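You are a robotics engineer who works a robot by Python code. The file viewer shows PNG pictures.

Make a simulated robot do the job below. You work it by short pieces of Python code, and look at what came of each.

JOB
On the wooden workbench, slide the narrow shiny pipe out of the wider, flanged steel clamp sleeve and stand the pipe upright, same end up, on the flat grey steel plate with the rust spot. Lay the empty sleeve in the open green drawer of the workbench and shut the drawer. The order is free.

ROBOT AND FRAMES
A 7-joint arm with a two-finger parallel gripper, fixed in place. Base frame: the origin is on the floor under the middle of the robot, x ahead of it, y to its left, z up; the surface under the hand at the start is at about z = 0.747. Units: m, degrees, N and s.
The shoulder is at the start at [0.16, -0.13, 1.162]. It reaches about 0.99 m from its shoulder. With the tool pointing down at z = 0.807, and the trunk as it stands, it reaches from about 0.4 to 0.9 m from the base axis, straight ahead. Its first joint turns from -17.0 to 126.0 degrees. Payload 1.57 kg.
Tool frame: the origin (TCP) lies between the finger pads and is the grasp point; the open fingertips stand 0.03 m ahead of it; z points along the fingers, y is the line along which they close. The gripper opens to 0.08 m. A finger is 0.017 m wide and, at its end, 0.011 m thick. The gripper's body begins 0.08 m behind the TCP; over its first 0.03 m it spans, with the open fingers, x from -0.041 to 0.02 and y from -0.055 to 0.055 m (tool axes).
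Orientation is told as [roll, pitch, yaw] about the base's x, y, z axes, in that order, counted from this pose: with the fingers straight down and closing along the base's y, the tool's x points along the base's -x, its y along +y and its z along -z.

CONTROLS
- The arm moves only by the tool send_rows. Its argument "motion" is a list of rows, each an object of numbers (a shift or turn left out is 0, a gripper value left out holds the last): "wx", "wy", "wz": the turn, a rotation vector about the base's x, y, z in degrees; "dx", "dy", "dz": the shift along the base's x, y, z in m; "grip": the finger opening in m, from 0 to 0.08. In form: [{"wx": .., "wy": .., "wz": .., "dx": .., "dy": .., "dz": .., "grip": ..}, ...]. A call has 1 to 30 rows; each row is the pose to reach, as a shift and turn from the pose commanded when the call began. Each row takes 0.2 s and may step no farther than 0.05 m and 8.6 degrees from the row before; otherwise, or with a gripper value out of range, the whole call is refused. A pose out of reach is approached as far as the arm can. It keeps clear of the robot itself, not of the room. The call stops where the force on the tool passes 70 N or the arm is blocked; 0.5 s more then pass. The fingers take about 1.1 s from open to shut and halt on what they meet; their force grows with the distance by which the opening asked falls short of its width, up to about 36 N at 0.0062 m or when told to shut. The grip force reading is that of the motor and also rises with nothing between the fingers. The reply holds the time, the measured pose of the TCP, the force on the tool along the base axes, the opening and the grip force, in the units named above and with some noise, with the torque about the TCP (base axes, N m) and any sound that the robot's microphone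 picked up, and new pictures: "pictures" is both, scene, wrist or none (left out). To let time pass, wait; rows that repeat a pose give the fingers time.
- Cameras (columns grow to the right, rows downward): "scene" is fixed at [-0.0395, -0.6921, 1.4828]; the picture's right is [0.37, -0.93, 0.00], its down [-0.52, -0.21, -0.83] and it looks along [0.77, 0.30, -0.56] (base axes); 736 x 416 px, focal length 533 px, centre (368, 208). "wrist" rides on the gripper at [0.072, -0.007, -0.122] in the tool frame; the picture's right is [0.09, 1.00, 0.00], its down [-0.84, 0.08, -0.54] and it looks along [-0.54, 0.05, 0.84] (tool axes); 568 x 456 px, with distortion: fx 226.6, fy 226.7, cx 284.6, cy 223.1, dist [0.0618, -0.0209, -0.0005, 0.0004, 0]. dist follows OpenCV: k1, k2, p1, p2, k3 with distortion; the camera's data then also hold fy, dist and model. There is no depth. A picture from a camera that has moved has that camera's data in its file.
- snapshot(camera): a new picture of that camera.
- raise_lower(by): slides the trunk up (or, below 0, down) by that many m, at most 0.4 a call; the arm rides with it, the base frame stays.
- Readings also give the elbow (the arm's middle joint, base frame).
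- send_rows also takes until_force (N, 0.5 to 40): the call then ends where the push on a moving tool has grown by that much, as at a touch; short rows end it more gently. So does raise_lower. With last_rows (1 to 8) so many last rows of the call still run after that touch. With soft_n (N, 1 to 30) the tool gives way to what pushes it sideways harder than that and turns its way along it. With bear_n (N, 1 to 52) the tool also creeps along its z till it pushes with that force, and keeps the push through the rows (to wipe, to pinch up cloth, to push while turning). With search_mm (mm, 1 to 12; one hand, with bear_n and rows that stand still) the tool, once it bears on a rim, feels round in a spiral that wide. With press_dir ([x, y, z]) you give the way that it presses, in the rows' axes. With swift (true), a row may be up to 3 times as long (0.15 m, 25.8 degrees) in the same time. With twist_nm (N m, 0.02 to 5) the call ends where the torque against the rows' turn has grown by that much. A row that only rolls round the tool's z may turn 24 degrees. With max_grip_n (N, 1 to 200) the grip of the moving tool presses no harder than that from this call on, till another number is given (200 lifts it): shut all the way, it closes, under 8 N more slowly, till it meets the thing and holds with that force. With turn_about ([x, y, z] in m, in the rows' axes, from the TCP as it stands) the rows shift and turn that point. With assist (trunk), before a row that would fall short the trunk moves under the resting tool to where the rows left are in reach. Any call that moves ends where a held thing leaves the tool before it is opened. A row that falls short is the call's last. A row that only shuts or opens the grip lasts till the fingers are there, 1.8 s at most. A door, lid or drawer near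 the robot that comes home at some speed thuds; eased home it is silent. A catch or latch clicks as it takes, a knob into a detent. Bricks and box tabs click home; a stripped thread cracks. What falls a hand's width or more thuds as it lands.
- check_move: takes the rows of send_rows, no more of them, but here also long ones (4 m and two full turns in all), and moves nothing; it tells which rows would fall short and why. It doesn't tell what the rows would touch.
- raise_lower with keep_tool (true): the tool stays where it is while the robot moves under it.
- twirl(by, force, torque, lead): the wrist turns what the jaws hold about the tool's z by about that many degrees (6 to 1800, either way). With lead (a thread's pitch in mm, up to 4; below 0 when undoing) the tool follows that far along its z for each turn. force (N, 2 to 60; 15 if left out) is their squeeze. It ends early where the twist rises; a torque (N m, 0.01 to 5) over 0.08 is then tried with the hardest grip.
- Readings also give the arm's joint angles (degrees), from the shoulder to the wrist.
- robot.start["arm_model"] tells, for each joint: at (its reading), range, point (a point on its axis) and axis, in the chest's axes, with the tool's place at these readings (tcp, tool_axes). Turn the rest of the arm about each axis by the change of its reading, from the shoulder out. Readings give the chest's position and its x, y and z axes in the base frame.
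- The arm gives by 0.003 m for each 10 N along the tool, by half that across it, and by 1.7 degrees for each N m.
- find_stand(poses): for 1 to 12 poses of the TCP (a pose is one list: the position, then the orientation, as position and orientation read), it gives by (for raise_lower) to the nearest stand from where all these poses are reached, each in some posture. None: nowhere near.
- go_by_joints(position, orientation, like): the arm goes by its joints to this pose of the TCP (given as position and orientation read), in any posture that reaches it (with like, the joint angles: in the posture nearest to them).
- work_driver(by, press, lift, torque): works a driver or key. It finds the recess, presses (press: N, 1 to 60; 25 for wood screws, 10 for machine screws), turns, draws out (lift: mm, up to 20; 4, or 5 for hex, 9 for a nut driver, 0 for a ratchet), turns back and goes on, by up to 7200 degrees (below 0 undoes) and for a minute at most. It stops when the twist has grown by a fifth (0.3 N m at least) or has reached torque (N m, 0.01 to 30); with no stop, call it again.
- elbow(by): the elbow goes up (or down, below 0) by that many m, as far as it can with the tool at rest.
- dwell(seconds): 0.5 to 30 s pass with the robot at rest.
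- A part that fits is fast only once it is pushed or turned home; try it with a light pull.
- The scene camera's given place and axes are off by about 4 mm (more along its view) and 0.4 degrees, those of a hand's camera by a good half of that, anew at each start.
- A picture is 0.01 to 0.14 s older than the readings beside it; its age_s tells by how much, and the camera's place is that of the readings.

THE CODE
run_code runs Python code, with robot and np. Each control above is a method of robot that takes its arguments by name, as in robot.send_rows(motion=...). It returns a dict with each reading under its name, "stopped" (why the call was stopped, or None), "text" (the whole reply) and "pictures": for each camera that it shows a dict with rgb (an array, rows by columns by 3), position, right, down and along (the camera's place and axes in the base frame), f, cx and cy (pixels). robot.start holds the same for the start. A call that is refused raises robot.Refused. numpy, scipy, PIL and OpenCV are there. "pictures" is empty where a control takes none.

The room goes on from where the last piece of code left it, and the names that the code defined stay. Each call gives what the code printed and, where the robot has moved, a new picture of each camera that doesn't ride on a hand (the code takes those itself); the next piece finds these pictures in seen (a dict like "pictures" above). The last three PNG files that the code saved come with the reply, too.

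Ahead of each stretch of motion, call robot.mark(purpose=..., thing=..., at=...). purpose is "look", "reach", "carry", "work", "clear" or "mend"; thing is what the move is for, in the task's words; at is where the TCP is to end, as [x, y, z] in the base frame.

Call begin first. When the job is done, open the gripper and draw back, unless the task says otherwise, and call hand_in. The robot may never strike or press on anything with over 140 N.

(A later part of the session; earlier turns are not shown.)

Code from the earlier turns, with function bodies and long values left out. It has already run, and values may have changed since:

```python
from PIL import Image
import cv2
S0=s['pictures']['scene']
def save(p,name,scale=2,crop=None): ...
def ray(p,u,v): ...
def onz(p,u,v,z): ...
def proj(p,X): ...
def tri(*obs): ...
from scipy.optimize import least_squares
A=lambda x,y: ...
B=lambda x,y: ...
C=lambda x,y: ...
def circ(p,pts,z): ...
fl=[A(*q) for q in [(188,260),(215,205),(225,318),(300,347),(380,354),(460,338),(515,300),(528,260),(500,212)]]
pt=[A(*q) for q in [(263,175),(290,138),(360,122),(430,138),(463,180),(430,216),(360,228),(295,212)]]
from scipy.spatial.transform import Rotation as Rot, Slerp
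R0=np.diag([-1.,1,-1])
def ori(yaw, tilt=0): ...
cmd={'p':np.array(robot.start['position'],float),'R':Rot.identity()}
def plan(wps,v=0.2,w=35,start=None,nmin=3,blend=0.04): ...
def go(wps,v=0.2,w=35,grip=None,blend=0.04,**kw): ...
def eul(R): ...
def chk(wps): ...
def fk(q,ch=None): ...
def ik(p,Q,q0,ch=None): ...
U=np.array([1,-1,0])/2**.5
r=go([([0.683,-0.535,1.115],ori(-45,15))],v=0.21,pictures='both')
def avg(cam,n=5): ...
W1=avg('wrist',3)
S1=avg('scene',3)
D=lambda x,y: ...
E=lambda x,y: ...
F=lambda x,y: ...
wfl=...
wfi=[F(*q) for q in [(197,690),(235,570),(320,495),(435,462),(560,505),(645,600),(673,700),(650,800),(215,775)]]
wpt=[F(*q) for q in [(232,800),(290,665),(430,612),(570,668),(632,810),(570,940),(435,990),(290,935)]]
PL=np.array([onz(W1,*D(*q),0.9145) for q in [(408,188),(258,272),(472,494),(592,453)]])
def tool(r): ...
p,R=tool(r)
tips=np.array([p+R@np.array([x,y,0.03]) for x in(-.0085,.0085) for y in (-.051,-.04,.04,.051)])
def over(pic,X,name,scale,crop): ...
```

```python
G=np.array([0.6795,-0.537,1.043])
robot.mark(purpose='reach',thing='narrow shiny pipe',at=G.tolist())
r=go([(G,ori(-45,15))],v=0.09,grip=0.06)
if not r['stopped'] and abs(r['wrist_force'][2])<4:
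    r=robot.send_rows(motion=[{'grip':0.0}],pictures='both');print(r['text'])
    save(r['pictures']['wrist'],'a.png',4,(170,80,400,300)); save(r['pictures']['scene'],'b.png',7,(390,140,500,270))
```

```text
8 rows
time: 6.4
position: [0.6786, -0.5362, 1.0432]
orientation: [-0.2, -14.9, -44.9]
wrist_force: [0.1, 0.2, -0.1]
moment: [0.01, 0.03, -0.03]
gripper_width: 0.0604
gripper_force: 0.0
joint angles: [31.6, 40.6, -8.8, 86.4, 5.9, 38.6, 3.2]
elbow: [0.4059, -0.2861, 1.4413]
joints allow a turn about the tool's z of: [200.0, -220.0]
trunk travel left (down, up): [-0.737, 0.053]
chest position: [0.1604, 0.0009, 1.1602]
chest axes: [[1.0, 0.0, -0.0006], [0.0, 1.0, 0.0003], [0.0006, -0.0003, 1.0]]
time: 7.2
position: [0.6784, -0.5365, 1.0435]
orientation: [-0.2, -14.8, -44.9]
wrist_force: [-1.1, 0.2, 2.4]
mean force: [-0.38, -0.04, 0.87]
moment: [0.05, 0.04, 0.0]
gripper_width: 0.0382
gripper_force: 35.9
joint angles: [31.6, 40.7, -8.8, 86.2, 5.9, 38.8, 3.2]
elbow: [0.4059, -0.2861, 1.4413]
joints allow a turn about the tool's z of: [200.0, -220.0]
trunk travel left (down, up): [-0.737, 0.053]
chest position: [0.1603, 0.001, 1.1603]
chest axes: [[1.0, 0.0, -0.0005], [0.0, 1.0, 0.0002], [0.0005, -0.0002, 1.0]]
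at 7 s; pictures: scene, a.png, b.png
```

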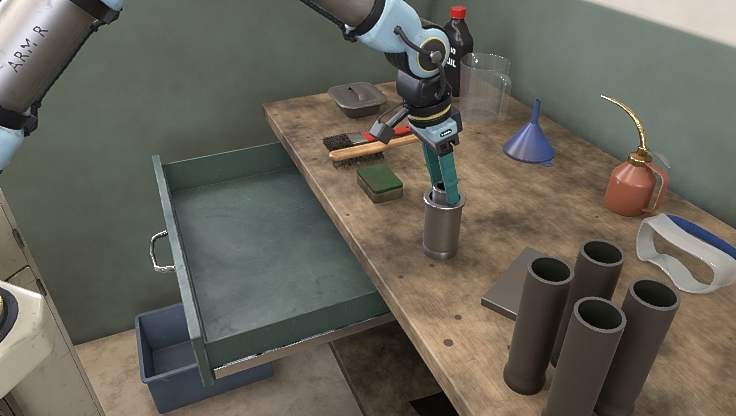

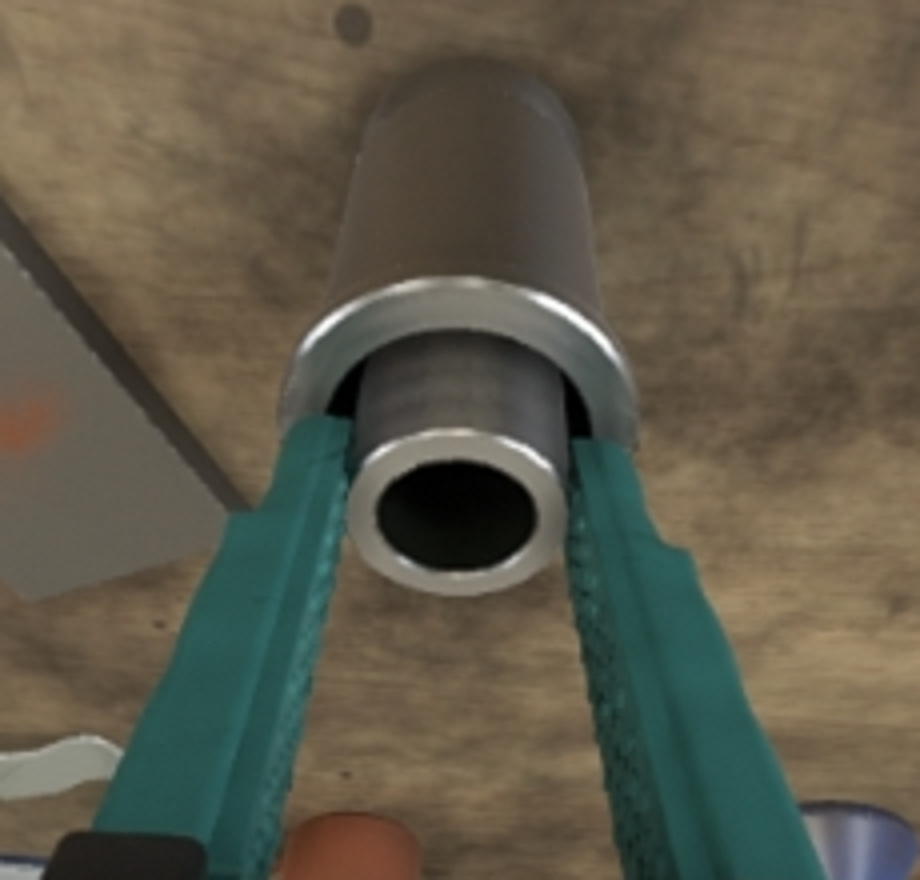

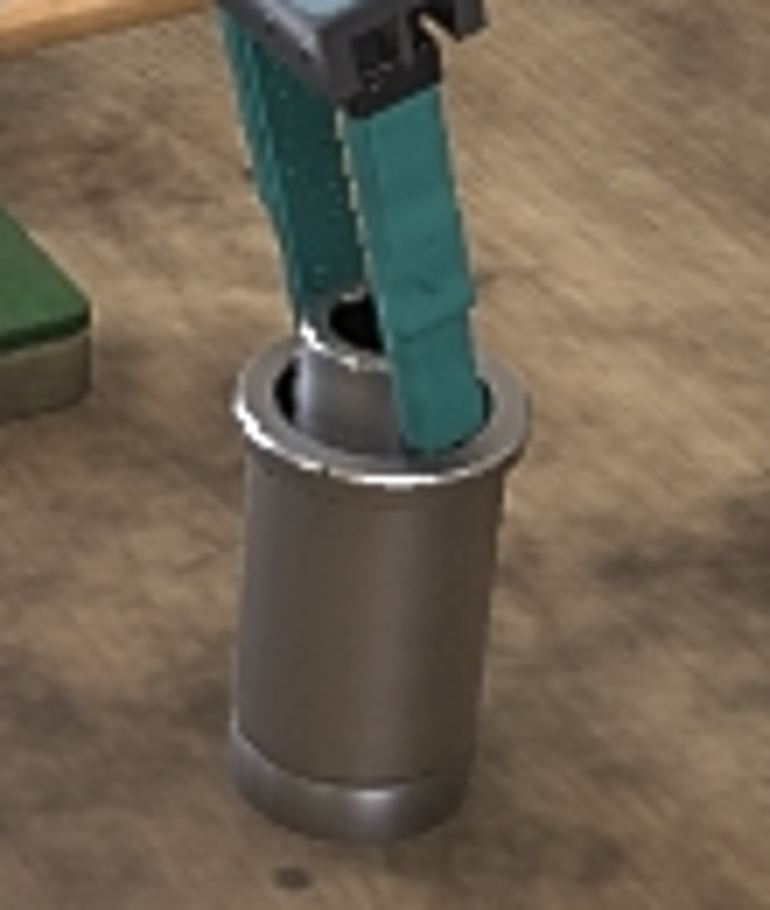

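```python
T=G+[0,0,0.135]
robot.mark(purpose='work',thing='narrow shiny pipe',at=T.tolist())
r=go([(T,ori(-45,15))],v=0.07,pictures='both')
W2=r['pictures']['wrist'];S2=r['pictures']['scene'];r2=r
save(W2,'a.png',4,(170,60,400,300)); save(S2,'b.png',6,(390,70,510,270))
```

```text
13 rows
time: 10.4
position: [0.6791, -0.5355, 1.1782]
orientation: [-0.2, -14.8, -44.9]
wrist_force: [-0.2, 0.3, -7.5]
moment: [0.03, 0.0, 0.02]
gripper_width: 0.0382
gripper_force: 35.3
joint angles: [31.1, 33.1, -9.8, 76.7, 4.3, 55.8, 4.2]
elbow: [0.3708, -0.2644, 1.4781]
joints allow a turn about the tool's z of: [200.0, -210.0]
trunk travel left (down, up): [-0.737, 0.053]
chest position: [0.1606, 0.0008, 1.1602]
chest axes: [[1.0, 0.0, -0.0007], [0.0, 1.0, 0.0004], [0.0007, -0.0004, 1.0]]
at 10 s; pictures: scene, a.png, b.png
```

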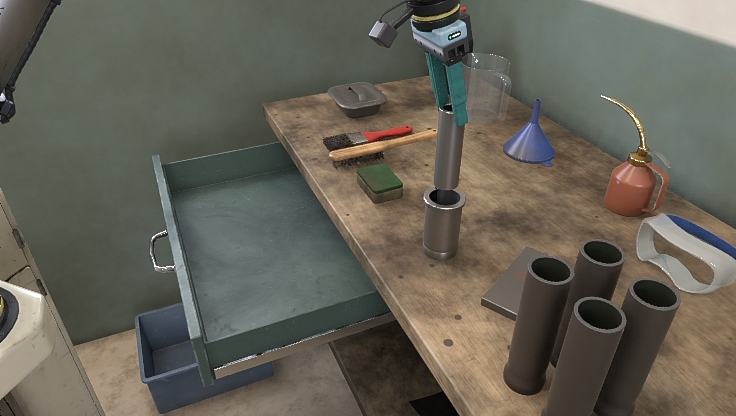

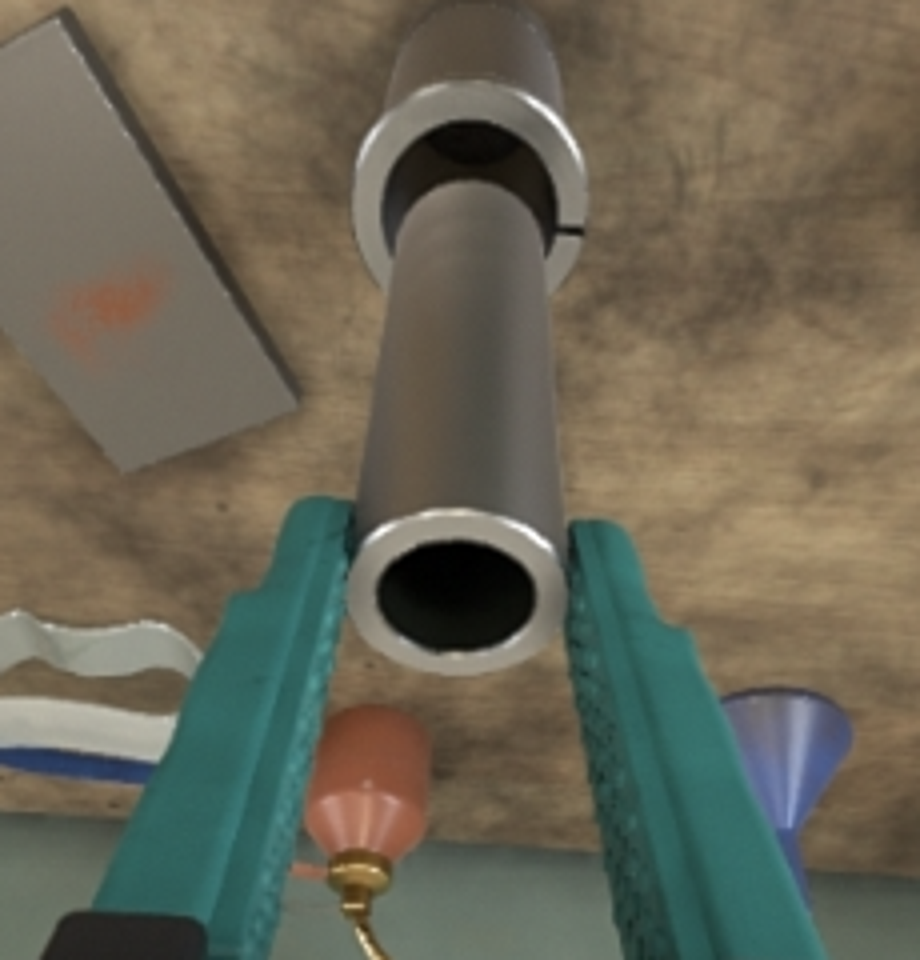

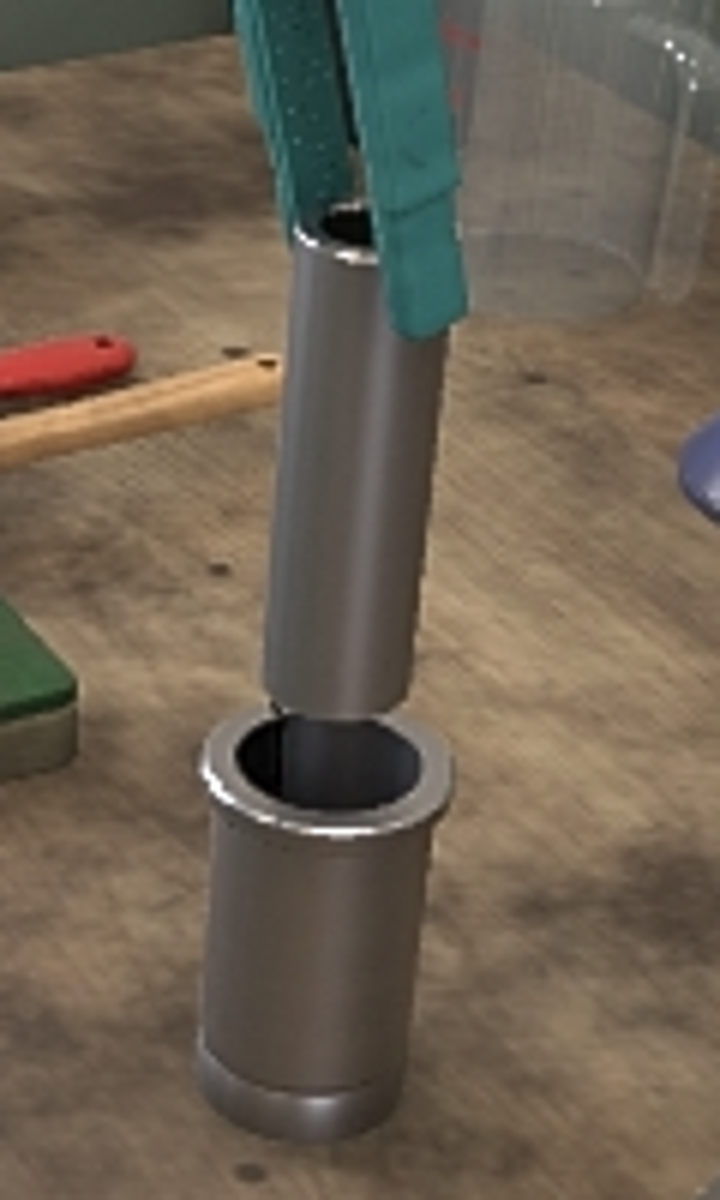

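```python
H=lambda x,y:(390+x/6-.5,70+y/6-.5)
pb=[H(*q) for q in [(265,685),(285,708),(335,719),(385,713),(408,695)]]
I=lambda x,y:(170+x/4-.5,60+y/4-.5)
pw=[I(*q) for q in [(397,240),(420,200),(470,180),(520,200),(545,245)]]
def circf(p,pts,z,R):
    P=np.array([onz(p,*q,z)[:2] for q in pts])
    r=least_squares(lambda c:np.linalg.norm(P-c[:2],axis=1)-R,[0.69,-0.545]); return r.x
for z in [1.03,1.034,1.038,1.042,1.046]: print(z,circf(S2,pb,z,.0198),circf(W2,pw,z,.0198))
```

```text
1.03 [ 0.6922 -0.5382] [ 0.6855 -0.5443]
1.034 [ 0.6859 -0.5395] [ 0.6845 -0.5433]
1.038 [ 0.6797 -0.5408] [ 0.6835 -0.5424]
1.042 [ 0.6734 -0.5421] [ 0.6825 -0.5415]
1.046 [ 0.6672 -0.5434] [ 0.6815 -0.5405]
at 10 s; pictures: none, as the robot has not moved
```

```python
P=np.array([0.634,-0.699,1.0575])
robot.mark(purpose='carry',thing='narrow shiny pipe',at=P.tolist())
r=go([([0.650,-0.64,1.178],ori(-45,15)),([0.634,-0.699,1.125],ori(-45,15)),(P+[0,0,0.009],ori(-45,15))],v=0.11,blend=0.03)
if not r['stopped'] and r['wrist_force'][2]<-5:
    r=go([(P-[0,0,0.007],ori(-45,15))],v=0.01,until_force=5,pictures='both')
    save(r['pictures']['wrist'],'a.png',3,(120,40,450,300)); save(r['pictures']['scene'],'b.png',5,(470,130,650,340))
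```

```text
15 rows
time: 13.9
position: [0.633, -0.6993, 1.066]
orientation: [-0.2, -14.8, -44.9]
wrist_force: [0.4, 0.0, -5.9]
moment: [0.05, 0.05, 0.04]
gripper_width: 0.0382
gripper_force: 36.0
joint angles: [47.2, 51.0, -7.1, 61.7, 8.6, 53.0, -10.4]
elbow: [0.386, -0.3807, 1.3875]
joints allow a turn about the tool's z of: [200.0, -190.0]
trunk travel left (down, up): [-0.737, 0.053]
chest position: [0.1606, 0.0004, 1.1602]
chest axes: [[1.0, 0.0, -0.0007], [0.0, 1.0, 0.0007], [0.0007, -0.0007, 1.0]]
11 rows
time: 15.9
position: [0.6332, -0.6986, 1.0604]
orientation: [-0.2, -15.1, -44.9]
wrist_force: [-1.7, -0.8, -5.7]
moment: [-0.01, 0.04, 0.02]
gripper_width: 0.0382
gripper_force: 35.9
joint angles: [47.2, 51.0, -6.9, 62.8, 8.7, 51.6, -10.5]
elbow: [0.384, -0.3826, 1.3864]
joints allow a turn about the tool's z of: [200.0, -190.0]
trunk travel left (down, up): [-0.737, 0.053]
chest position: [0.1605, 0.0005, 1.1601]
chest axes: [[1.0, 0.0, -0.0006], [0.0, 1.0, 0.0006], [0.0006, -0.0006, 1.0]]
stopped in row 8: the force on the tool changed by as much as was asked; the commanded pose now lies on the row's line, as far along as the tool got
at 16 s; pictures: scene, a.png, b.png
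```

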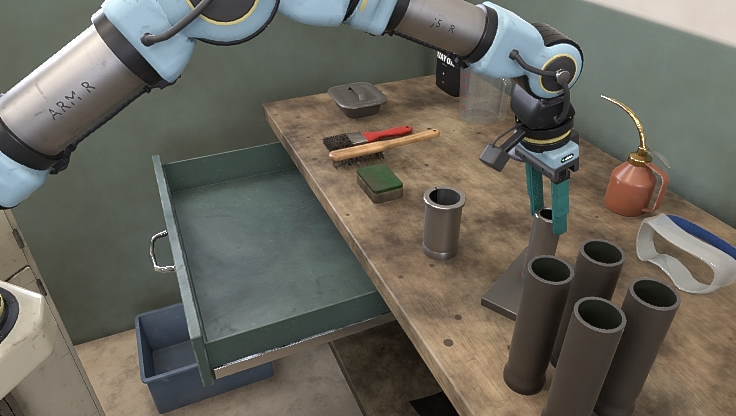

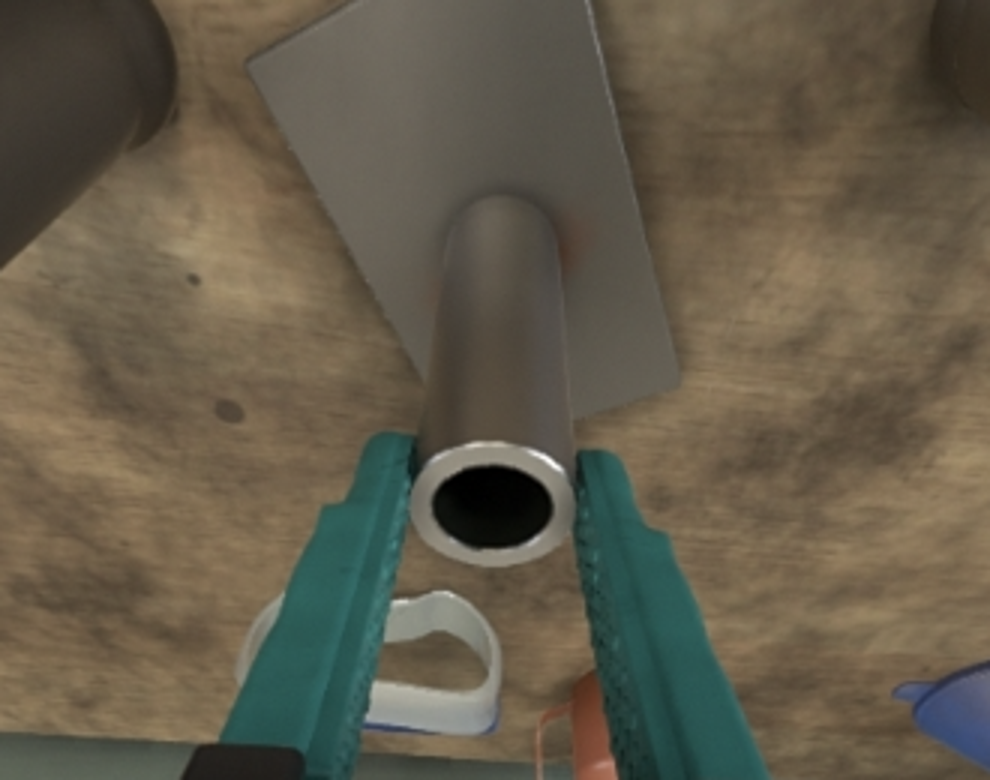

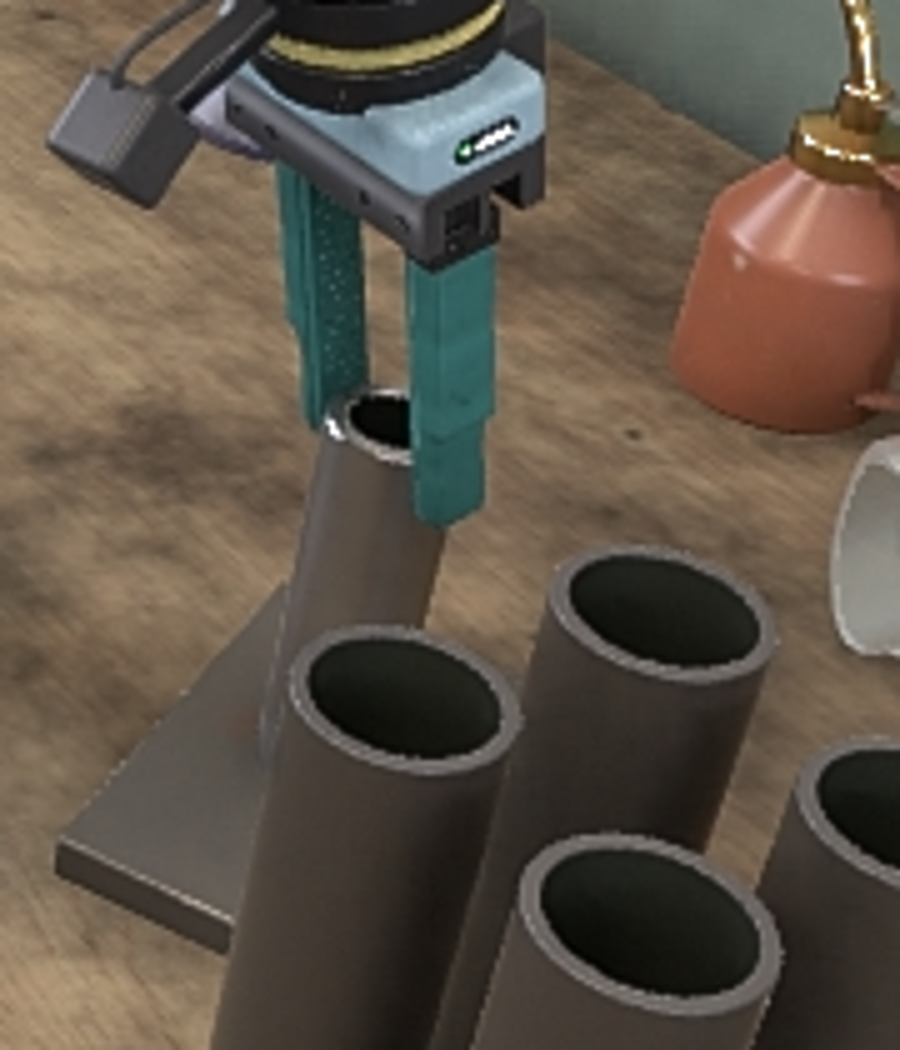

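```python
r=robot.send_rows(motion=[{'dz':-0.0008},{'dz':-0.0016}]);print(r['text'])
cmd['p']=np.array([0.634,-0.699,1.0588]);cmd['R']=ori(-45,15)
if r['wrist_force'][2]>-4:
    robot.mark(purpose='clear',thing='narrow shiny pipe',at=cmd['p'].tolist())
    r=robot.send_rows(motion=[{'grip':0.08}],pictures='wrist');print(r['text'])
    W3=r['pictures']['wrist'];save(W3,'a.png',2)
V=np.array([1,1,0])/2**.5;Z=np.array([0,0,1.])
SL=np.array([0.6835,-0.541,0])
tz=lambda t:U*np.sin(np.radians(t))-Z*np.cos(np.radians(t))
G2=SL+Z*0.954-0.012*tz(60)
wps=[(SL+0.03*U-0.135*V+1.10*Z,ori(-45,22)),(SL-0.085*U-0.03*V+1.06*Z,ori(-45,50)),(G2-0.10*tz(60),ori(-45,60)),(G2-0.07*tz(60),ori(-45,60))]
def hand_pts(g=0.08):
    f=[(x,s*(g/2+y),z) for x in(-.0085,0,.0085) for s in(-1,1) for y in(0,.011) for z in np.linspace(-.08,.03,12)]
    b=[(x,y,z) for x in(-.045,0,.025) for y in np.linspace(-.055,.055,5) for z in(-.08,-.11,-.15)]
    c=[(x,y,z) for x,z in((.054,-.133),(.09,-.11),(.104,-.131)) for y in(-.03,.016)]
    return np.array(f+b+c)
def cyl_d(X,c,rad,top):
    return np.hypot(np.maximum(np.linalg.norm(X[:,:2]-c,axis=1)-rad,0),np.maximum(X[:,2]-top,0)).min()
rows=plan(wps,0.15,30,blend=0.03)
for w_ in rows:
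    p=cmd['p']+[w_['dx'],w_['dy'],w_['dz']];R=(Rot.from_rotvec([w_['wx'],w_['wy'],w_['wz']],degrees=True)*cmd['R']).as_matrix()@R0
    X=hand_pts()@R.T+p
    print(p,np.round([cyl_d(X,SL[:2],.0345,1.01),cyl_d(X,[.638,-.704],.02,1.046),cyl_d(X,[.516,-.769],.026,1.09),cyl_d(X,[.463,-.715],.026,1.09)],3))
print(robot.check_move(motion=rows)['text'])
uvz=lambda u,v,z:u*U+v*V+z*Z
L=uvz(0.555,0.33,0.779)-0.012*tz(-28)
print(chk(wps+[(G2,ori(-45,60)),(G2+0.06*Z,ori(-45,58)),(uvz(0.57,0.31,0.99),ori(-45,-10)),(L,ori(-45,-28))]))
```

```text
time: 16.4
position: [0.6328, -0.6986, 1.0604]
orientation: [0.0, -15.2, -44.8]
wrist_force: [0.0, 0.2, -3.3]
moment: [0.04, 0.01, 0.02]
gripper_width: 0.0382
gripper_force: 36.1
joint angles: [47.3, 51.0, -6.8, 62.9, 8.8, 51.4, -10.6]
elbow: [0.3829, -0.381, 1.3838]
joints allow a turn about the tool's z of: [200.0, -190.0]
trunk travel left (down, up): [-0.737, 0.053]
chest position: [0.1605, 0.0005, 1.1602]
chest axes: [[1.0, 0.0, -0.0006], [0.0, 1.0, 0.0006], [0.0006, -0.0006, 1.0]]
time: 17.4
position: [0.633, -0.6993, 1.0572]
orientation: [0.0, -15.1, -44.8]
wrist_force: [-0.4, -0.2, -0.9]
mean force: [0.07, 0.04, -0.6]
moment: [-0.01, 0.0, -0.01]
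gripper_width: 0.0799
gripper_force: 0.0
joint angles: [47.4, 51.2, -6.8, 62.7, 8.8, 51.4, -10.6]
elbow: [0.3863, -0.382, 1.3833]
joints allow a turn about the tool's z of: [200.0, -190.0]
trunk travel left (down, up): [-0.737, 0.053]
chest position: [0.1604, 0.0006, 1.1602]
chest axes: [[1.0, 0.0, -0.0005], [0.0, 1.0, 0.0005], [0.0005, -0.0005, 1.0]]
[ 0.6322 -0.6959  1.0618] [0.088 0.018 0.058 0.084]
[ 0.6267 -0.6869  1.0709] [0.083 0.016 0.06  0.085]
[ 0.6179 -0.6716  1.0854] [0.079 0.022 0.064 0.085]
[ 0.6104 -0.6494  1.0943] [0.072 0.034 0.074 0.084]
[ 0.6077 -0.6228  1.091 ] [0.057 0.044 0.092 0.093]
[ 0.6064 -0.5949  1.0839] [0.045 0.059 0.115 0.109]
[ 0.6051 -0.567   1.0767] [0.038 0.078 0.138 0.128]
[ 0.6039 -0.5391  1.0695] [0.033 0.102 0.163 0.147]
[ 0.6035 -0.5129  1.0603] [0.035 0.124 0.187 0.166]
[ 0.6066 -0.4929  1.0432] [0.036 0.141 0.206 0.183]
[ 0.6136 -0.4813  1.0205] [0.035 0.15  0.219 0.197]
[ 0.6232 -0.4827  1.0051] [0.032 0.147 0.221 0.201]
[ 0.6306 -0.4882  0.9973] [0.025 0.14  0.219 0.202]
[ 0.6333 -0.4908  0.995 ] [0.023 0.137 0.217 0.202]
every row is in reach
every row is in reach
at 17 s; pictures: scene, a.png
```

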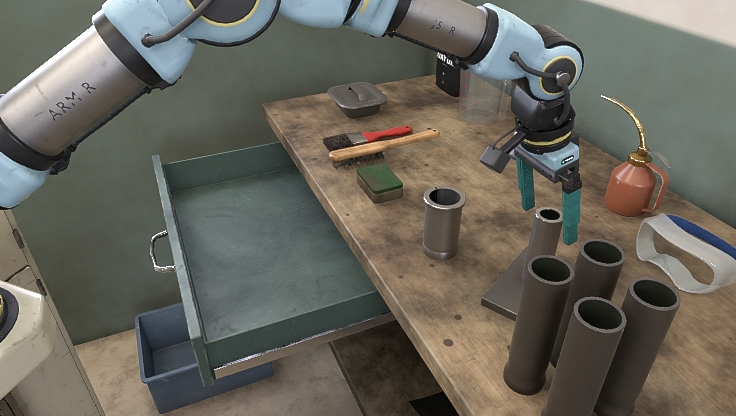

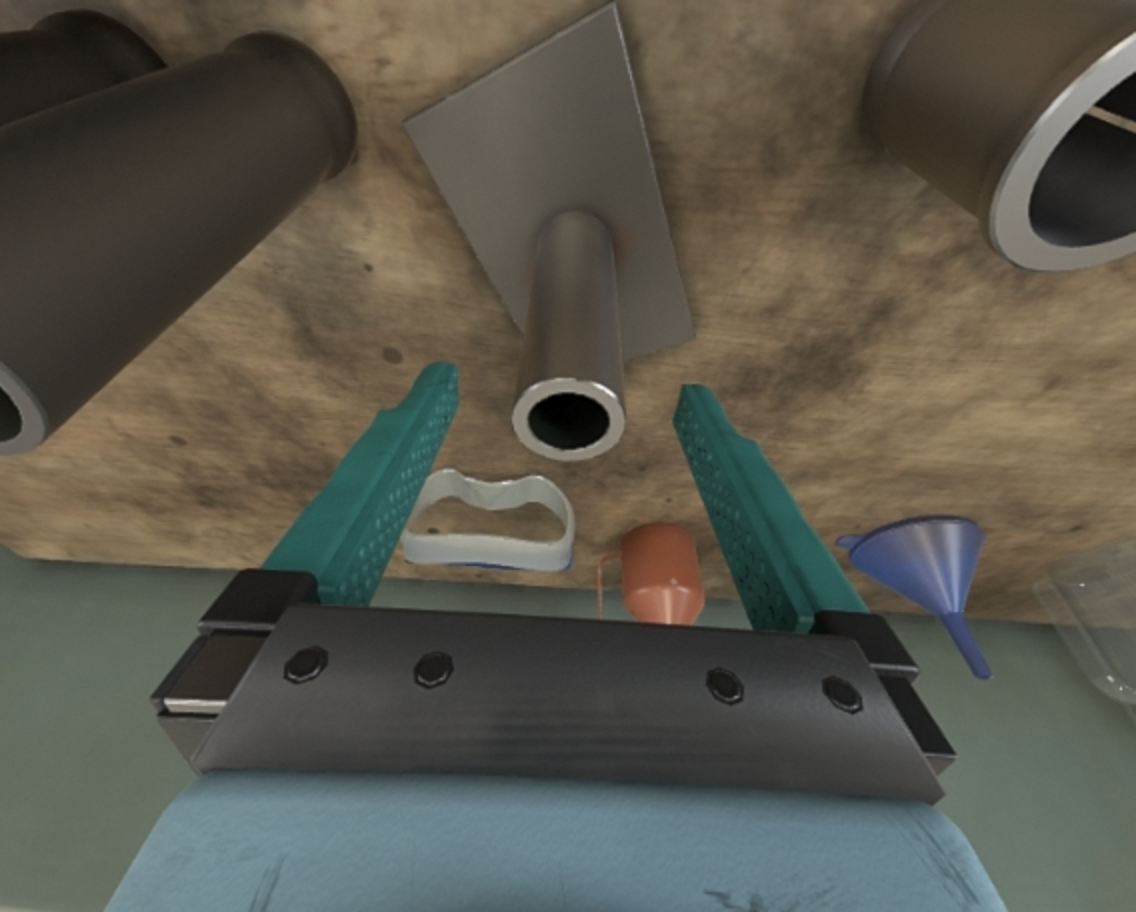

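```python
wps[0]=(SL+0.035*U-0.141*V+1.105*Z,ori(-45,21))
robot.mark(purpose='reach',thing='flanged steel clamp sleeve',at=G2.tolist())
r=go(wps,0.15,30,blend=0.03,pictures='both')
W4=r['pictures']['wrist']
th=np.linspace(0,2*np.pi,30)
ring=lambda c,R,z:np.c_[c[0]+R*np.cos(th),c[1]+R*np.sin(th),z+0*th]
over(W4,np.r_[ring(SL,.0335,1.009),ring(SL,.03,.899)],'a.png',2.5,(0,0,568,456))
```

```text
14 rows
time: 20.5
position: [0.633, -0.4907, 0.9938]
orientation: [-0.5, -59.7, -44.7]
wrist_force: [-0.7, -0.4, 0.0]
moment: [0.0, 0.0, 0.01]
gripper_width: 0.0799
gripper_force: 0.0
joint angles: [36.1, 39.4, 3.1, 128.0, 14.8, -47.9, -6.2]
elbow: [0.392, -0.2961, 1.4515]
joints allow a turn about the tool's z of: [280.0, -230.0]
trunk travel left (down, up): [-0.737, 0.053]
chest position: [0.1604, 0.001, 1.1602]
chest axes: [[1.0, 0.0, -0.0005], [0.0, 1.0, 0.0002], [0.0005, -0.0002, 1.0]]
at 21 s; pictures: scene, a.png
```

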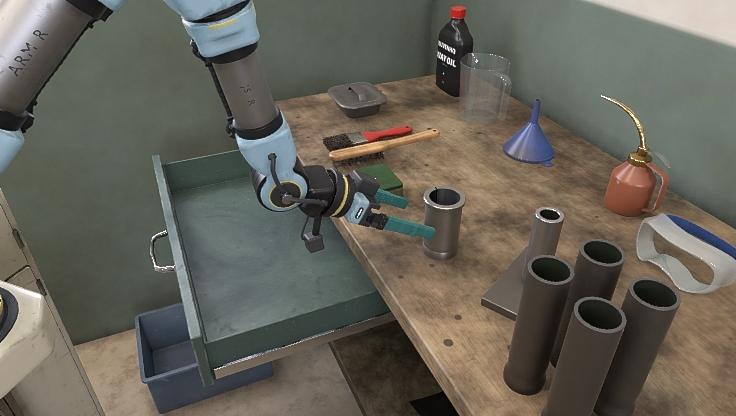

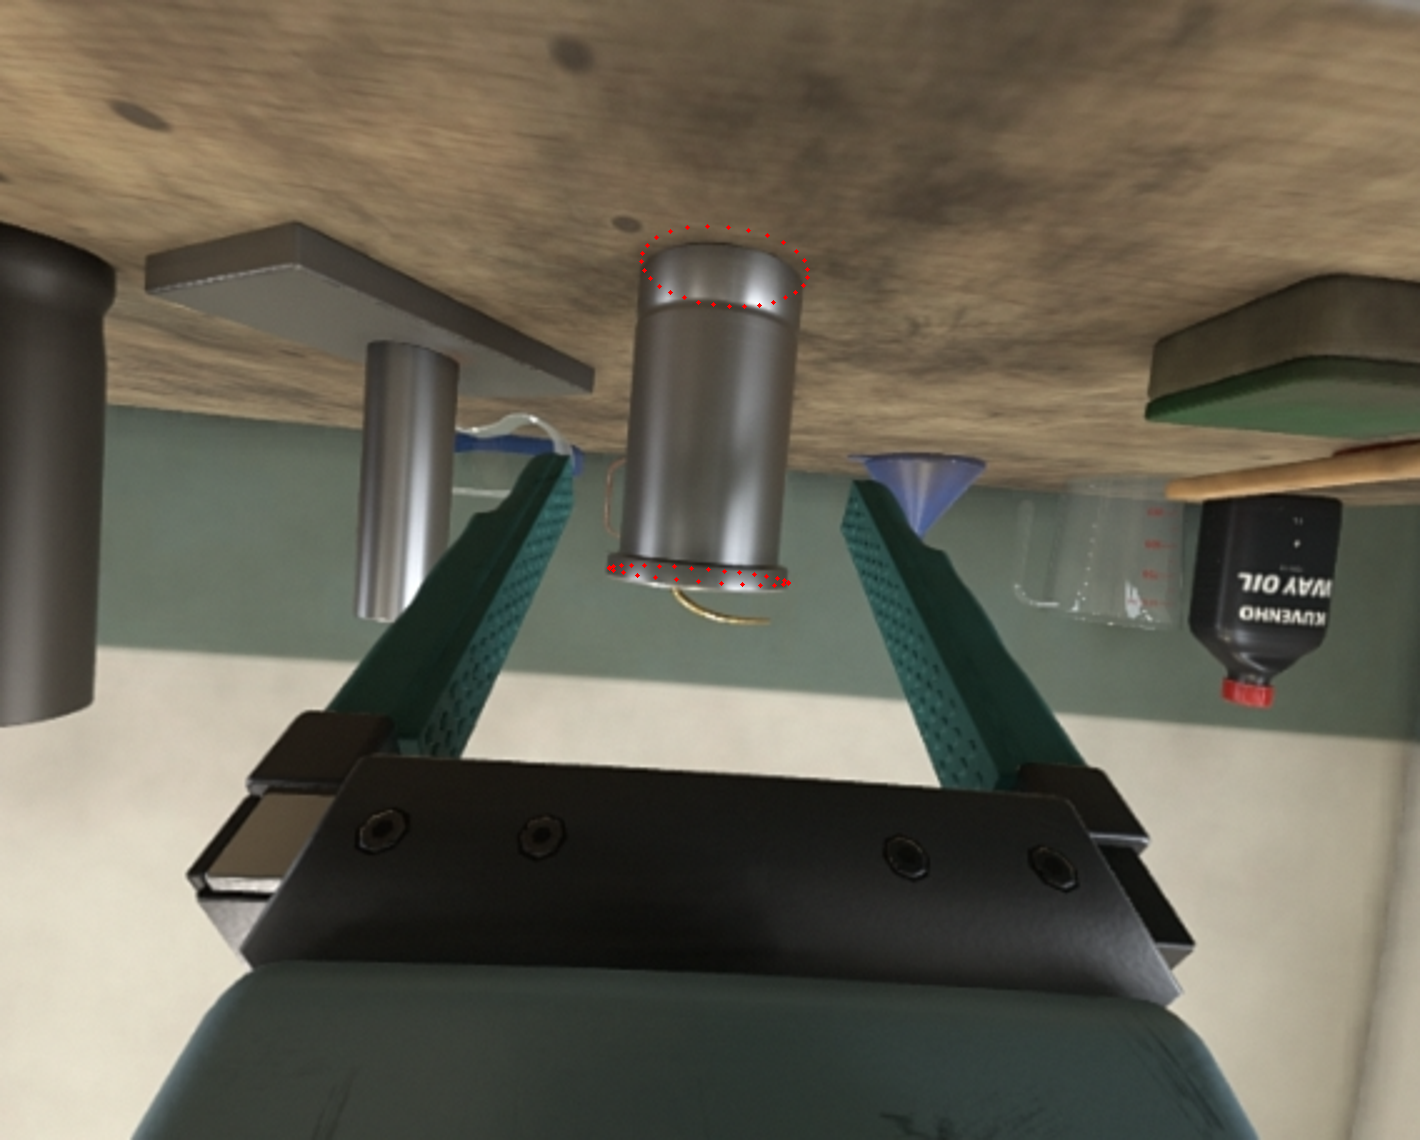

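```python
W4=avg('wrist',3)
over(W4,np.r_[ring(SL,.0335,1.009),ring(SL,.03,.899),[[0.6382,-0.5394,0.9],[0.5391,-0.6082,0.899]]],'a.png',5,(190,0,370,260))
```

```text
at 21 s; pictures: a.png
```

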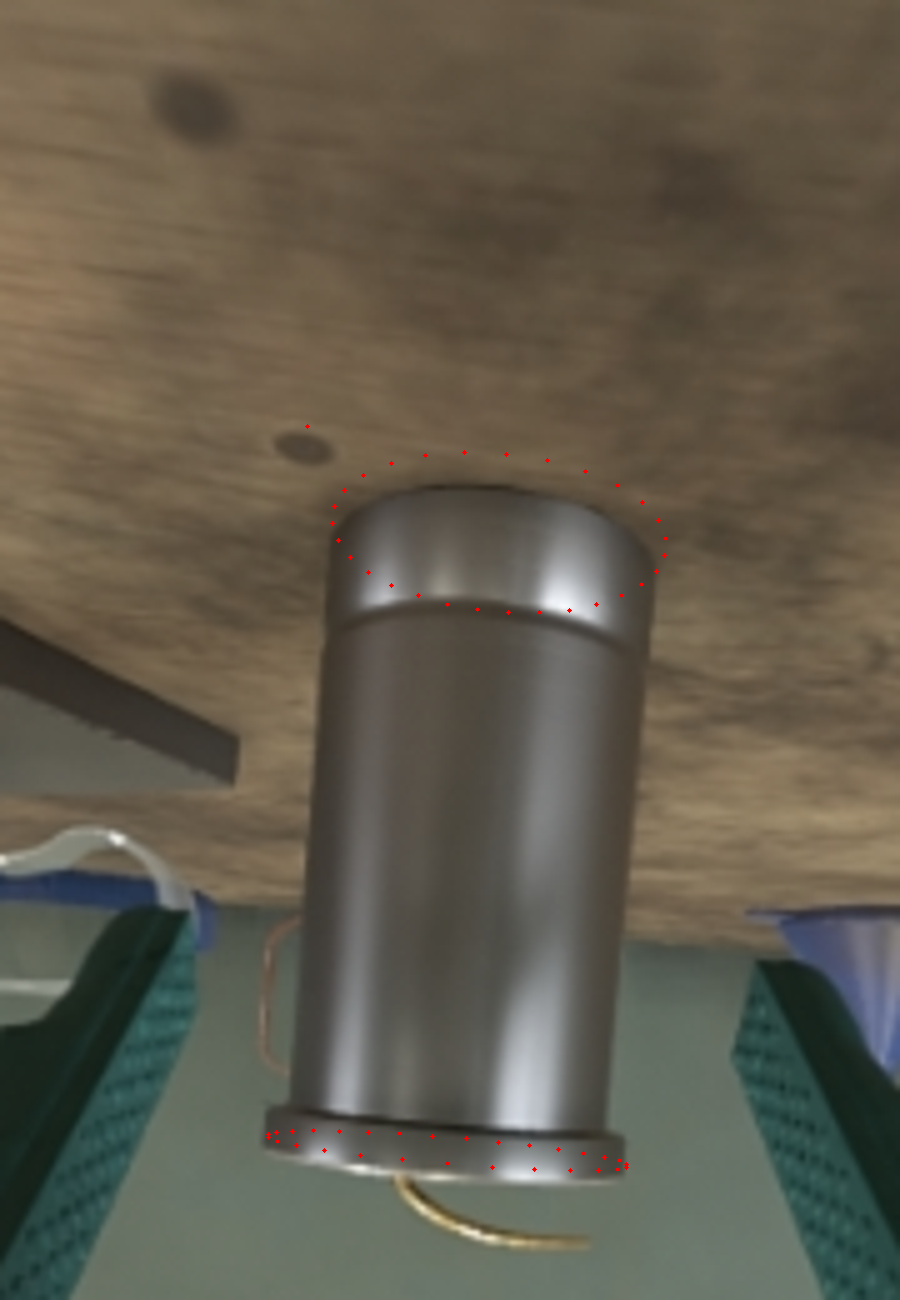

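```python
G2=SL+Z*0.9575-0.011*tz(60)
robot.mark(purpose='reach',thing='flanged steel clamp sleeve',at=G2.tolist())
r=go([(G2,ori(-45,60))],v=0.09)
if not r['stopped'] and np.linalg.norm(r['wrist_force'])<4:
    r=robot.send_rows(motion=[{'grip':0.0}],pictures='both');print(r['text']);rg=r
    W5=r['pictures']['wrist'];save(W5,'a.png',2); save(r['pictures']['scene'],'b.png',5,(290,140,500,290))
L=uvz(0.555,0.33,0.779)-0.011*tz(-28)
wps=[(G2+0.05*Z-0.01*U,ori(-45,57)),(uvz(0.66,0.25,0.995),ori(-45,12)),(uvz(0.56,0.33,0.90),ori(-45,-22)),(L+0.018*Z,ori(-45,-28))]
rows=plan(wps,0.14,28,blend=0.035);print(len(rows),robot.check_move(motion=rows)['text'])
sl=np.r_[ring(SL,.0335,1.012),ring(SL,.03,.902),ring(SL,.03,.957)]-G2
for w_ in rows:
    p=cmd['p']+[w_['dx'],w_['dy'],w_['dz']];dR=Rot.from_rotvec([w_['wx'],w_['wy'],w_['wz']],degrees=True);R=(dR*cmd['R']).as_matrix()@R0
    out=[]
    for X in (hand_pts(.06)@R.T+p,dR.apply(sl)+p):
        out+=[np.hypot(np.maximum(.741-X@U,0),np.maximum(X[:,2]-.902,0)).min(),np.hypot(np.maximum(X@U-.46,0),np.maximum(X[:,2]-.856,0)).min()]
    print(np.round([p@U,p@V,p[2]],3),np.round(out,3))
print([ (round(x@U,3),round(x@V,3)) for x in [onz(S0,*C(*q),0.935) for q in [(950,160),(1055,137),(1132,215),(1018,255)]]])
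```

```text
7 rows
time: 22.4
position: [0.6763, -0.5338, 0.9623]
orientation: [-0.4, -59.7, -44.7]
wrist_force: [-0.5, -0.4, 0.7]
moment: [0.0, 0.0, 0.0]
gripper_width: 0.0799
gripper_force: 0.0
joint angles: [37.0, 47.2, 2.4, 116.1, 13.7, -43.7, -6.7]
elbow: [0.4181, -0.3225, 1.4082]
joints allow a turn about the tool's z of: [280.0, -250.0]
trunk travel left (down, up): [-0.737, 0.053]
chest position: [0.1604, 0.0009, 1.1602]
chest axes: [[1.0, 0.0, -0.0005], [0.0, 1.0, 0.0002], [0.0005, -0.0002, 1.0]]
time: 23.5
position: [0.6759, -0.5339, 0.9623]
orientation: [0.1, -59.8, -45.3]
wrist_force: [0.3, -1.4, -0.6]
mean force: [-0.21, -0.6, -0.2]
moment: [0.0, -0.05, -0.03]
gripper_width: 0.0598
gripper_force: 35.9
joint angles: [37.1, 47.2, 2.5, 116.2, 13.5, -43.9, -6.5]
elbow: [0.4188, -0.3245, 1.4068]
joints allow a turn about the tool's z of: [280.0, -250.0]
trunk travel left (down, up): [-0.737, 0.053]
chest position: [0.1604, 0.0008, 1.1602]
chest axes: [[1.0, 0.0, -0.0005], [0.0, 1.0, 0.0003], [0.0005, -0.0003, 1.0]]
23 every row is in reach
[0.855 0.101 0.968] [0.043 0.246 0.004 0.378]
[0.853 0.101 0.981] [0.056 0.249 0.017 0.377]
[0.845 0.104 0.999] [0.073 0.253 0.034 0.371]
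[0.831 0.113 1.01 ] [0.083 0.252 0.042 0.357]
[0.811 0.129 1.01 ] [0.081 0.245 0.04  0.333]
[0.789 0.147 1.007] [0.078 0.24  0.036 0.308]
[0.767 0.164 1.005] [0.074 0.238 0.032 0.284]
[0.746 0.181 1.003] [0.071 0.238 0.029 0.261]
[0.724 0.199 1.001] [0.069 0.241 0.031 0.238]
[0.703 0.216 0.999] [0.074 0.241 0.051 0.218]
[0.681 0.233 0.997] [0.081 0.242 0.073 0.198]
[0.661 0.249 0.991] [0.089 0.224 0.08  0.179]
[0.643 0.263 0.979] [0.098 0.201 0.079 0.16 ]
[0.627 0.276 0.964] [0.11  0.177 0.071 0.138]
[0.611 0.289 0.948] [0.125 0.153 0.073 0.115]
[0.594 0.302 0.933] [0.134 0.13  0.086 0.091]
[0.578 0.315 0.917] [0.126 0.108 0.105 0.069]
[0.566 0.325 0.898] [0.119 0.089 0.119 0.051]
[0.56  0.33  0.875] [0.111 0.081 0.127 0.041]
[0.56  0.33  0.848] [0.097 0.08  0.129 0.038]
[0.56  0.33  0.825] [0.082 0.079 0.13  0.038]
[0.56  0.33  0.811] [0.074 0.079 0.13  0.038]
[0.56  0.33  0.807] [0.072 0.079 0.13  0.038]
[(np.float64(0.817), np.float64(0.358)), (np.float64(0.876), np.float64(0.358)), (np.float64(0.878), np.float64(0.273)), (np.float64(0.812), np.float64(0.262))]
at 24 s; pictures: scene, a.png, b.png
```

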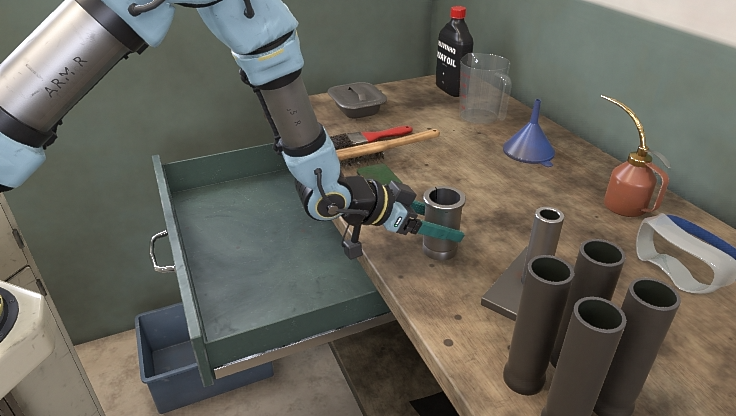

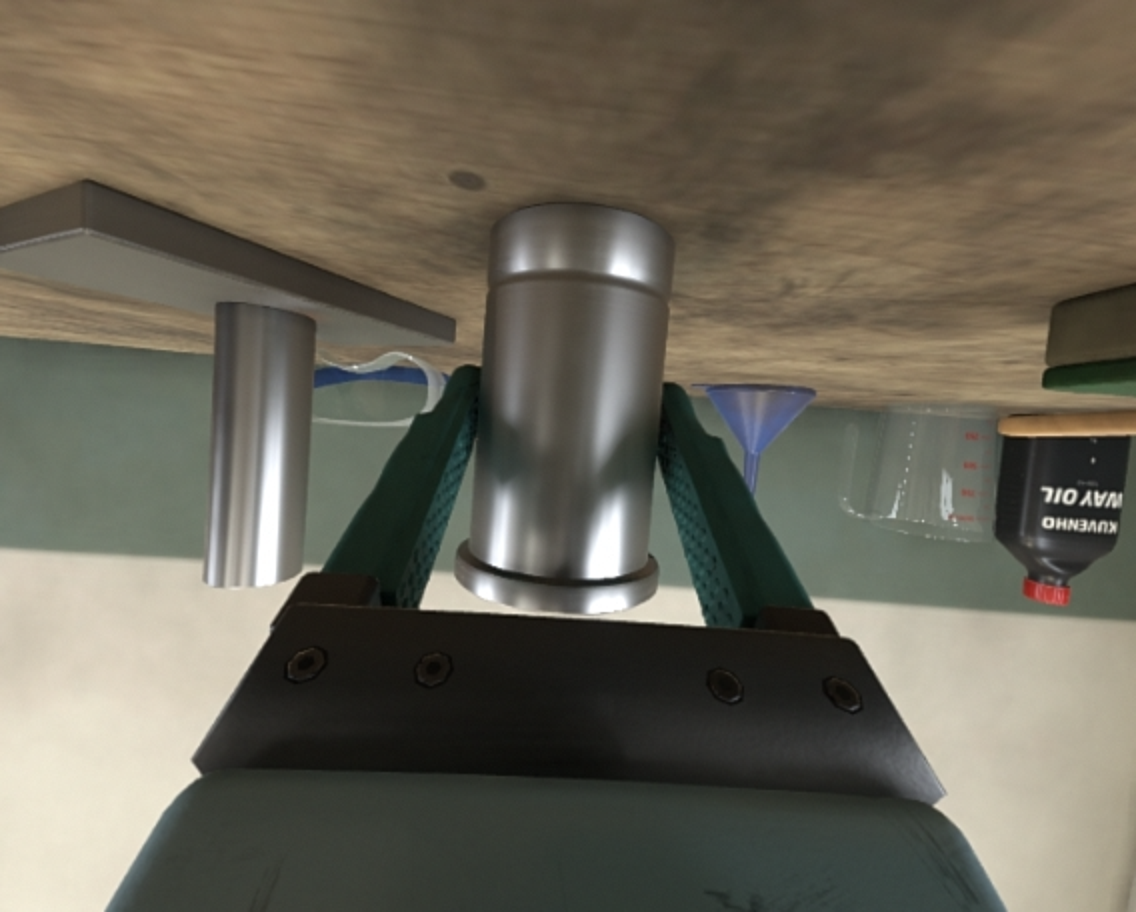

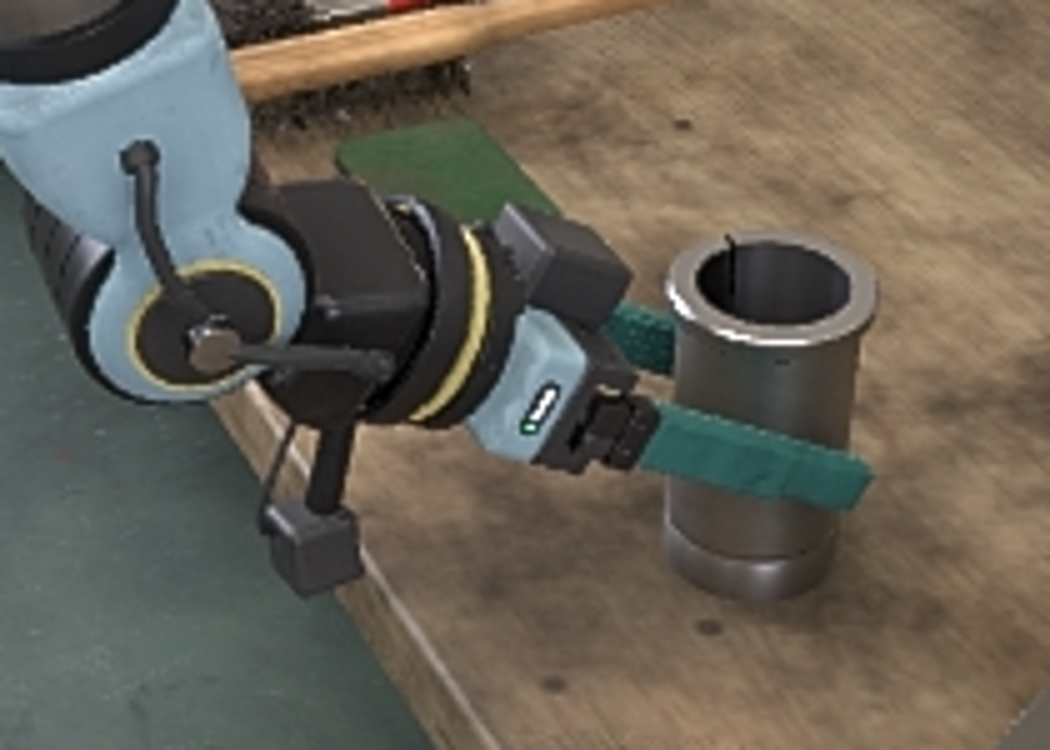

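```python
robot.mark(purpose='carry',thing='flanged steel clamp sleeve',at=L.tolist())
r=go(wps,0.14,28,blend=0.035,pictures='both')
W6=r['pictures']['wrist'];S6=r['pictures']['scene']
p,R=tool(r);pg,Rg=tool(rg)
X=(np.r_[ring(SL,.0335,1.012),ring(SL,.03,.902)]-pg)@Rg@R.T+p
over(W6,X,'a.png',2,(0,0,568,456)); over(S6,X,'b.png',4,(130,130,420,390))
```

```text
23 rows
time: 29.3
position: [0.6289, -0.1631, 0.8069]
orientation: [0.2, 27.6, -44.7]
wrist_force: [0.7, 1.5, -6.5]
moment: [-0.01, 0.0, -0.01]
gripper_width: 0.0598
gripper_force: 36.0
joint angles: [4.2, 62.2, -9.7, 94.7, 30.9, 51.9, 8.9]
elbow: [0.5317, -0.1661, 1.3156]
joints allow a turn about the tool's z of: [180.0, -250.0]
trunk travel left (down, up): [-0.737, 0.053]
chest position: [0.1608, 0.0012, 1.1602]
chest axes: [[1.0, 0.0, -0.0008], [0.0, 1.0, 0.0], [0.0008, 0.0, 1.0]]
at 29 s; pictures: scene, a.png, b.png
```

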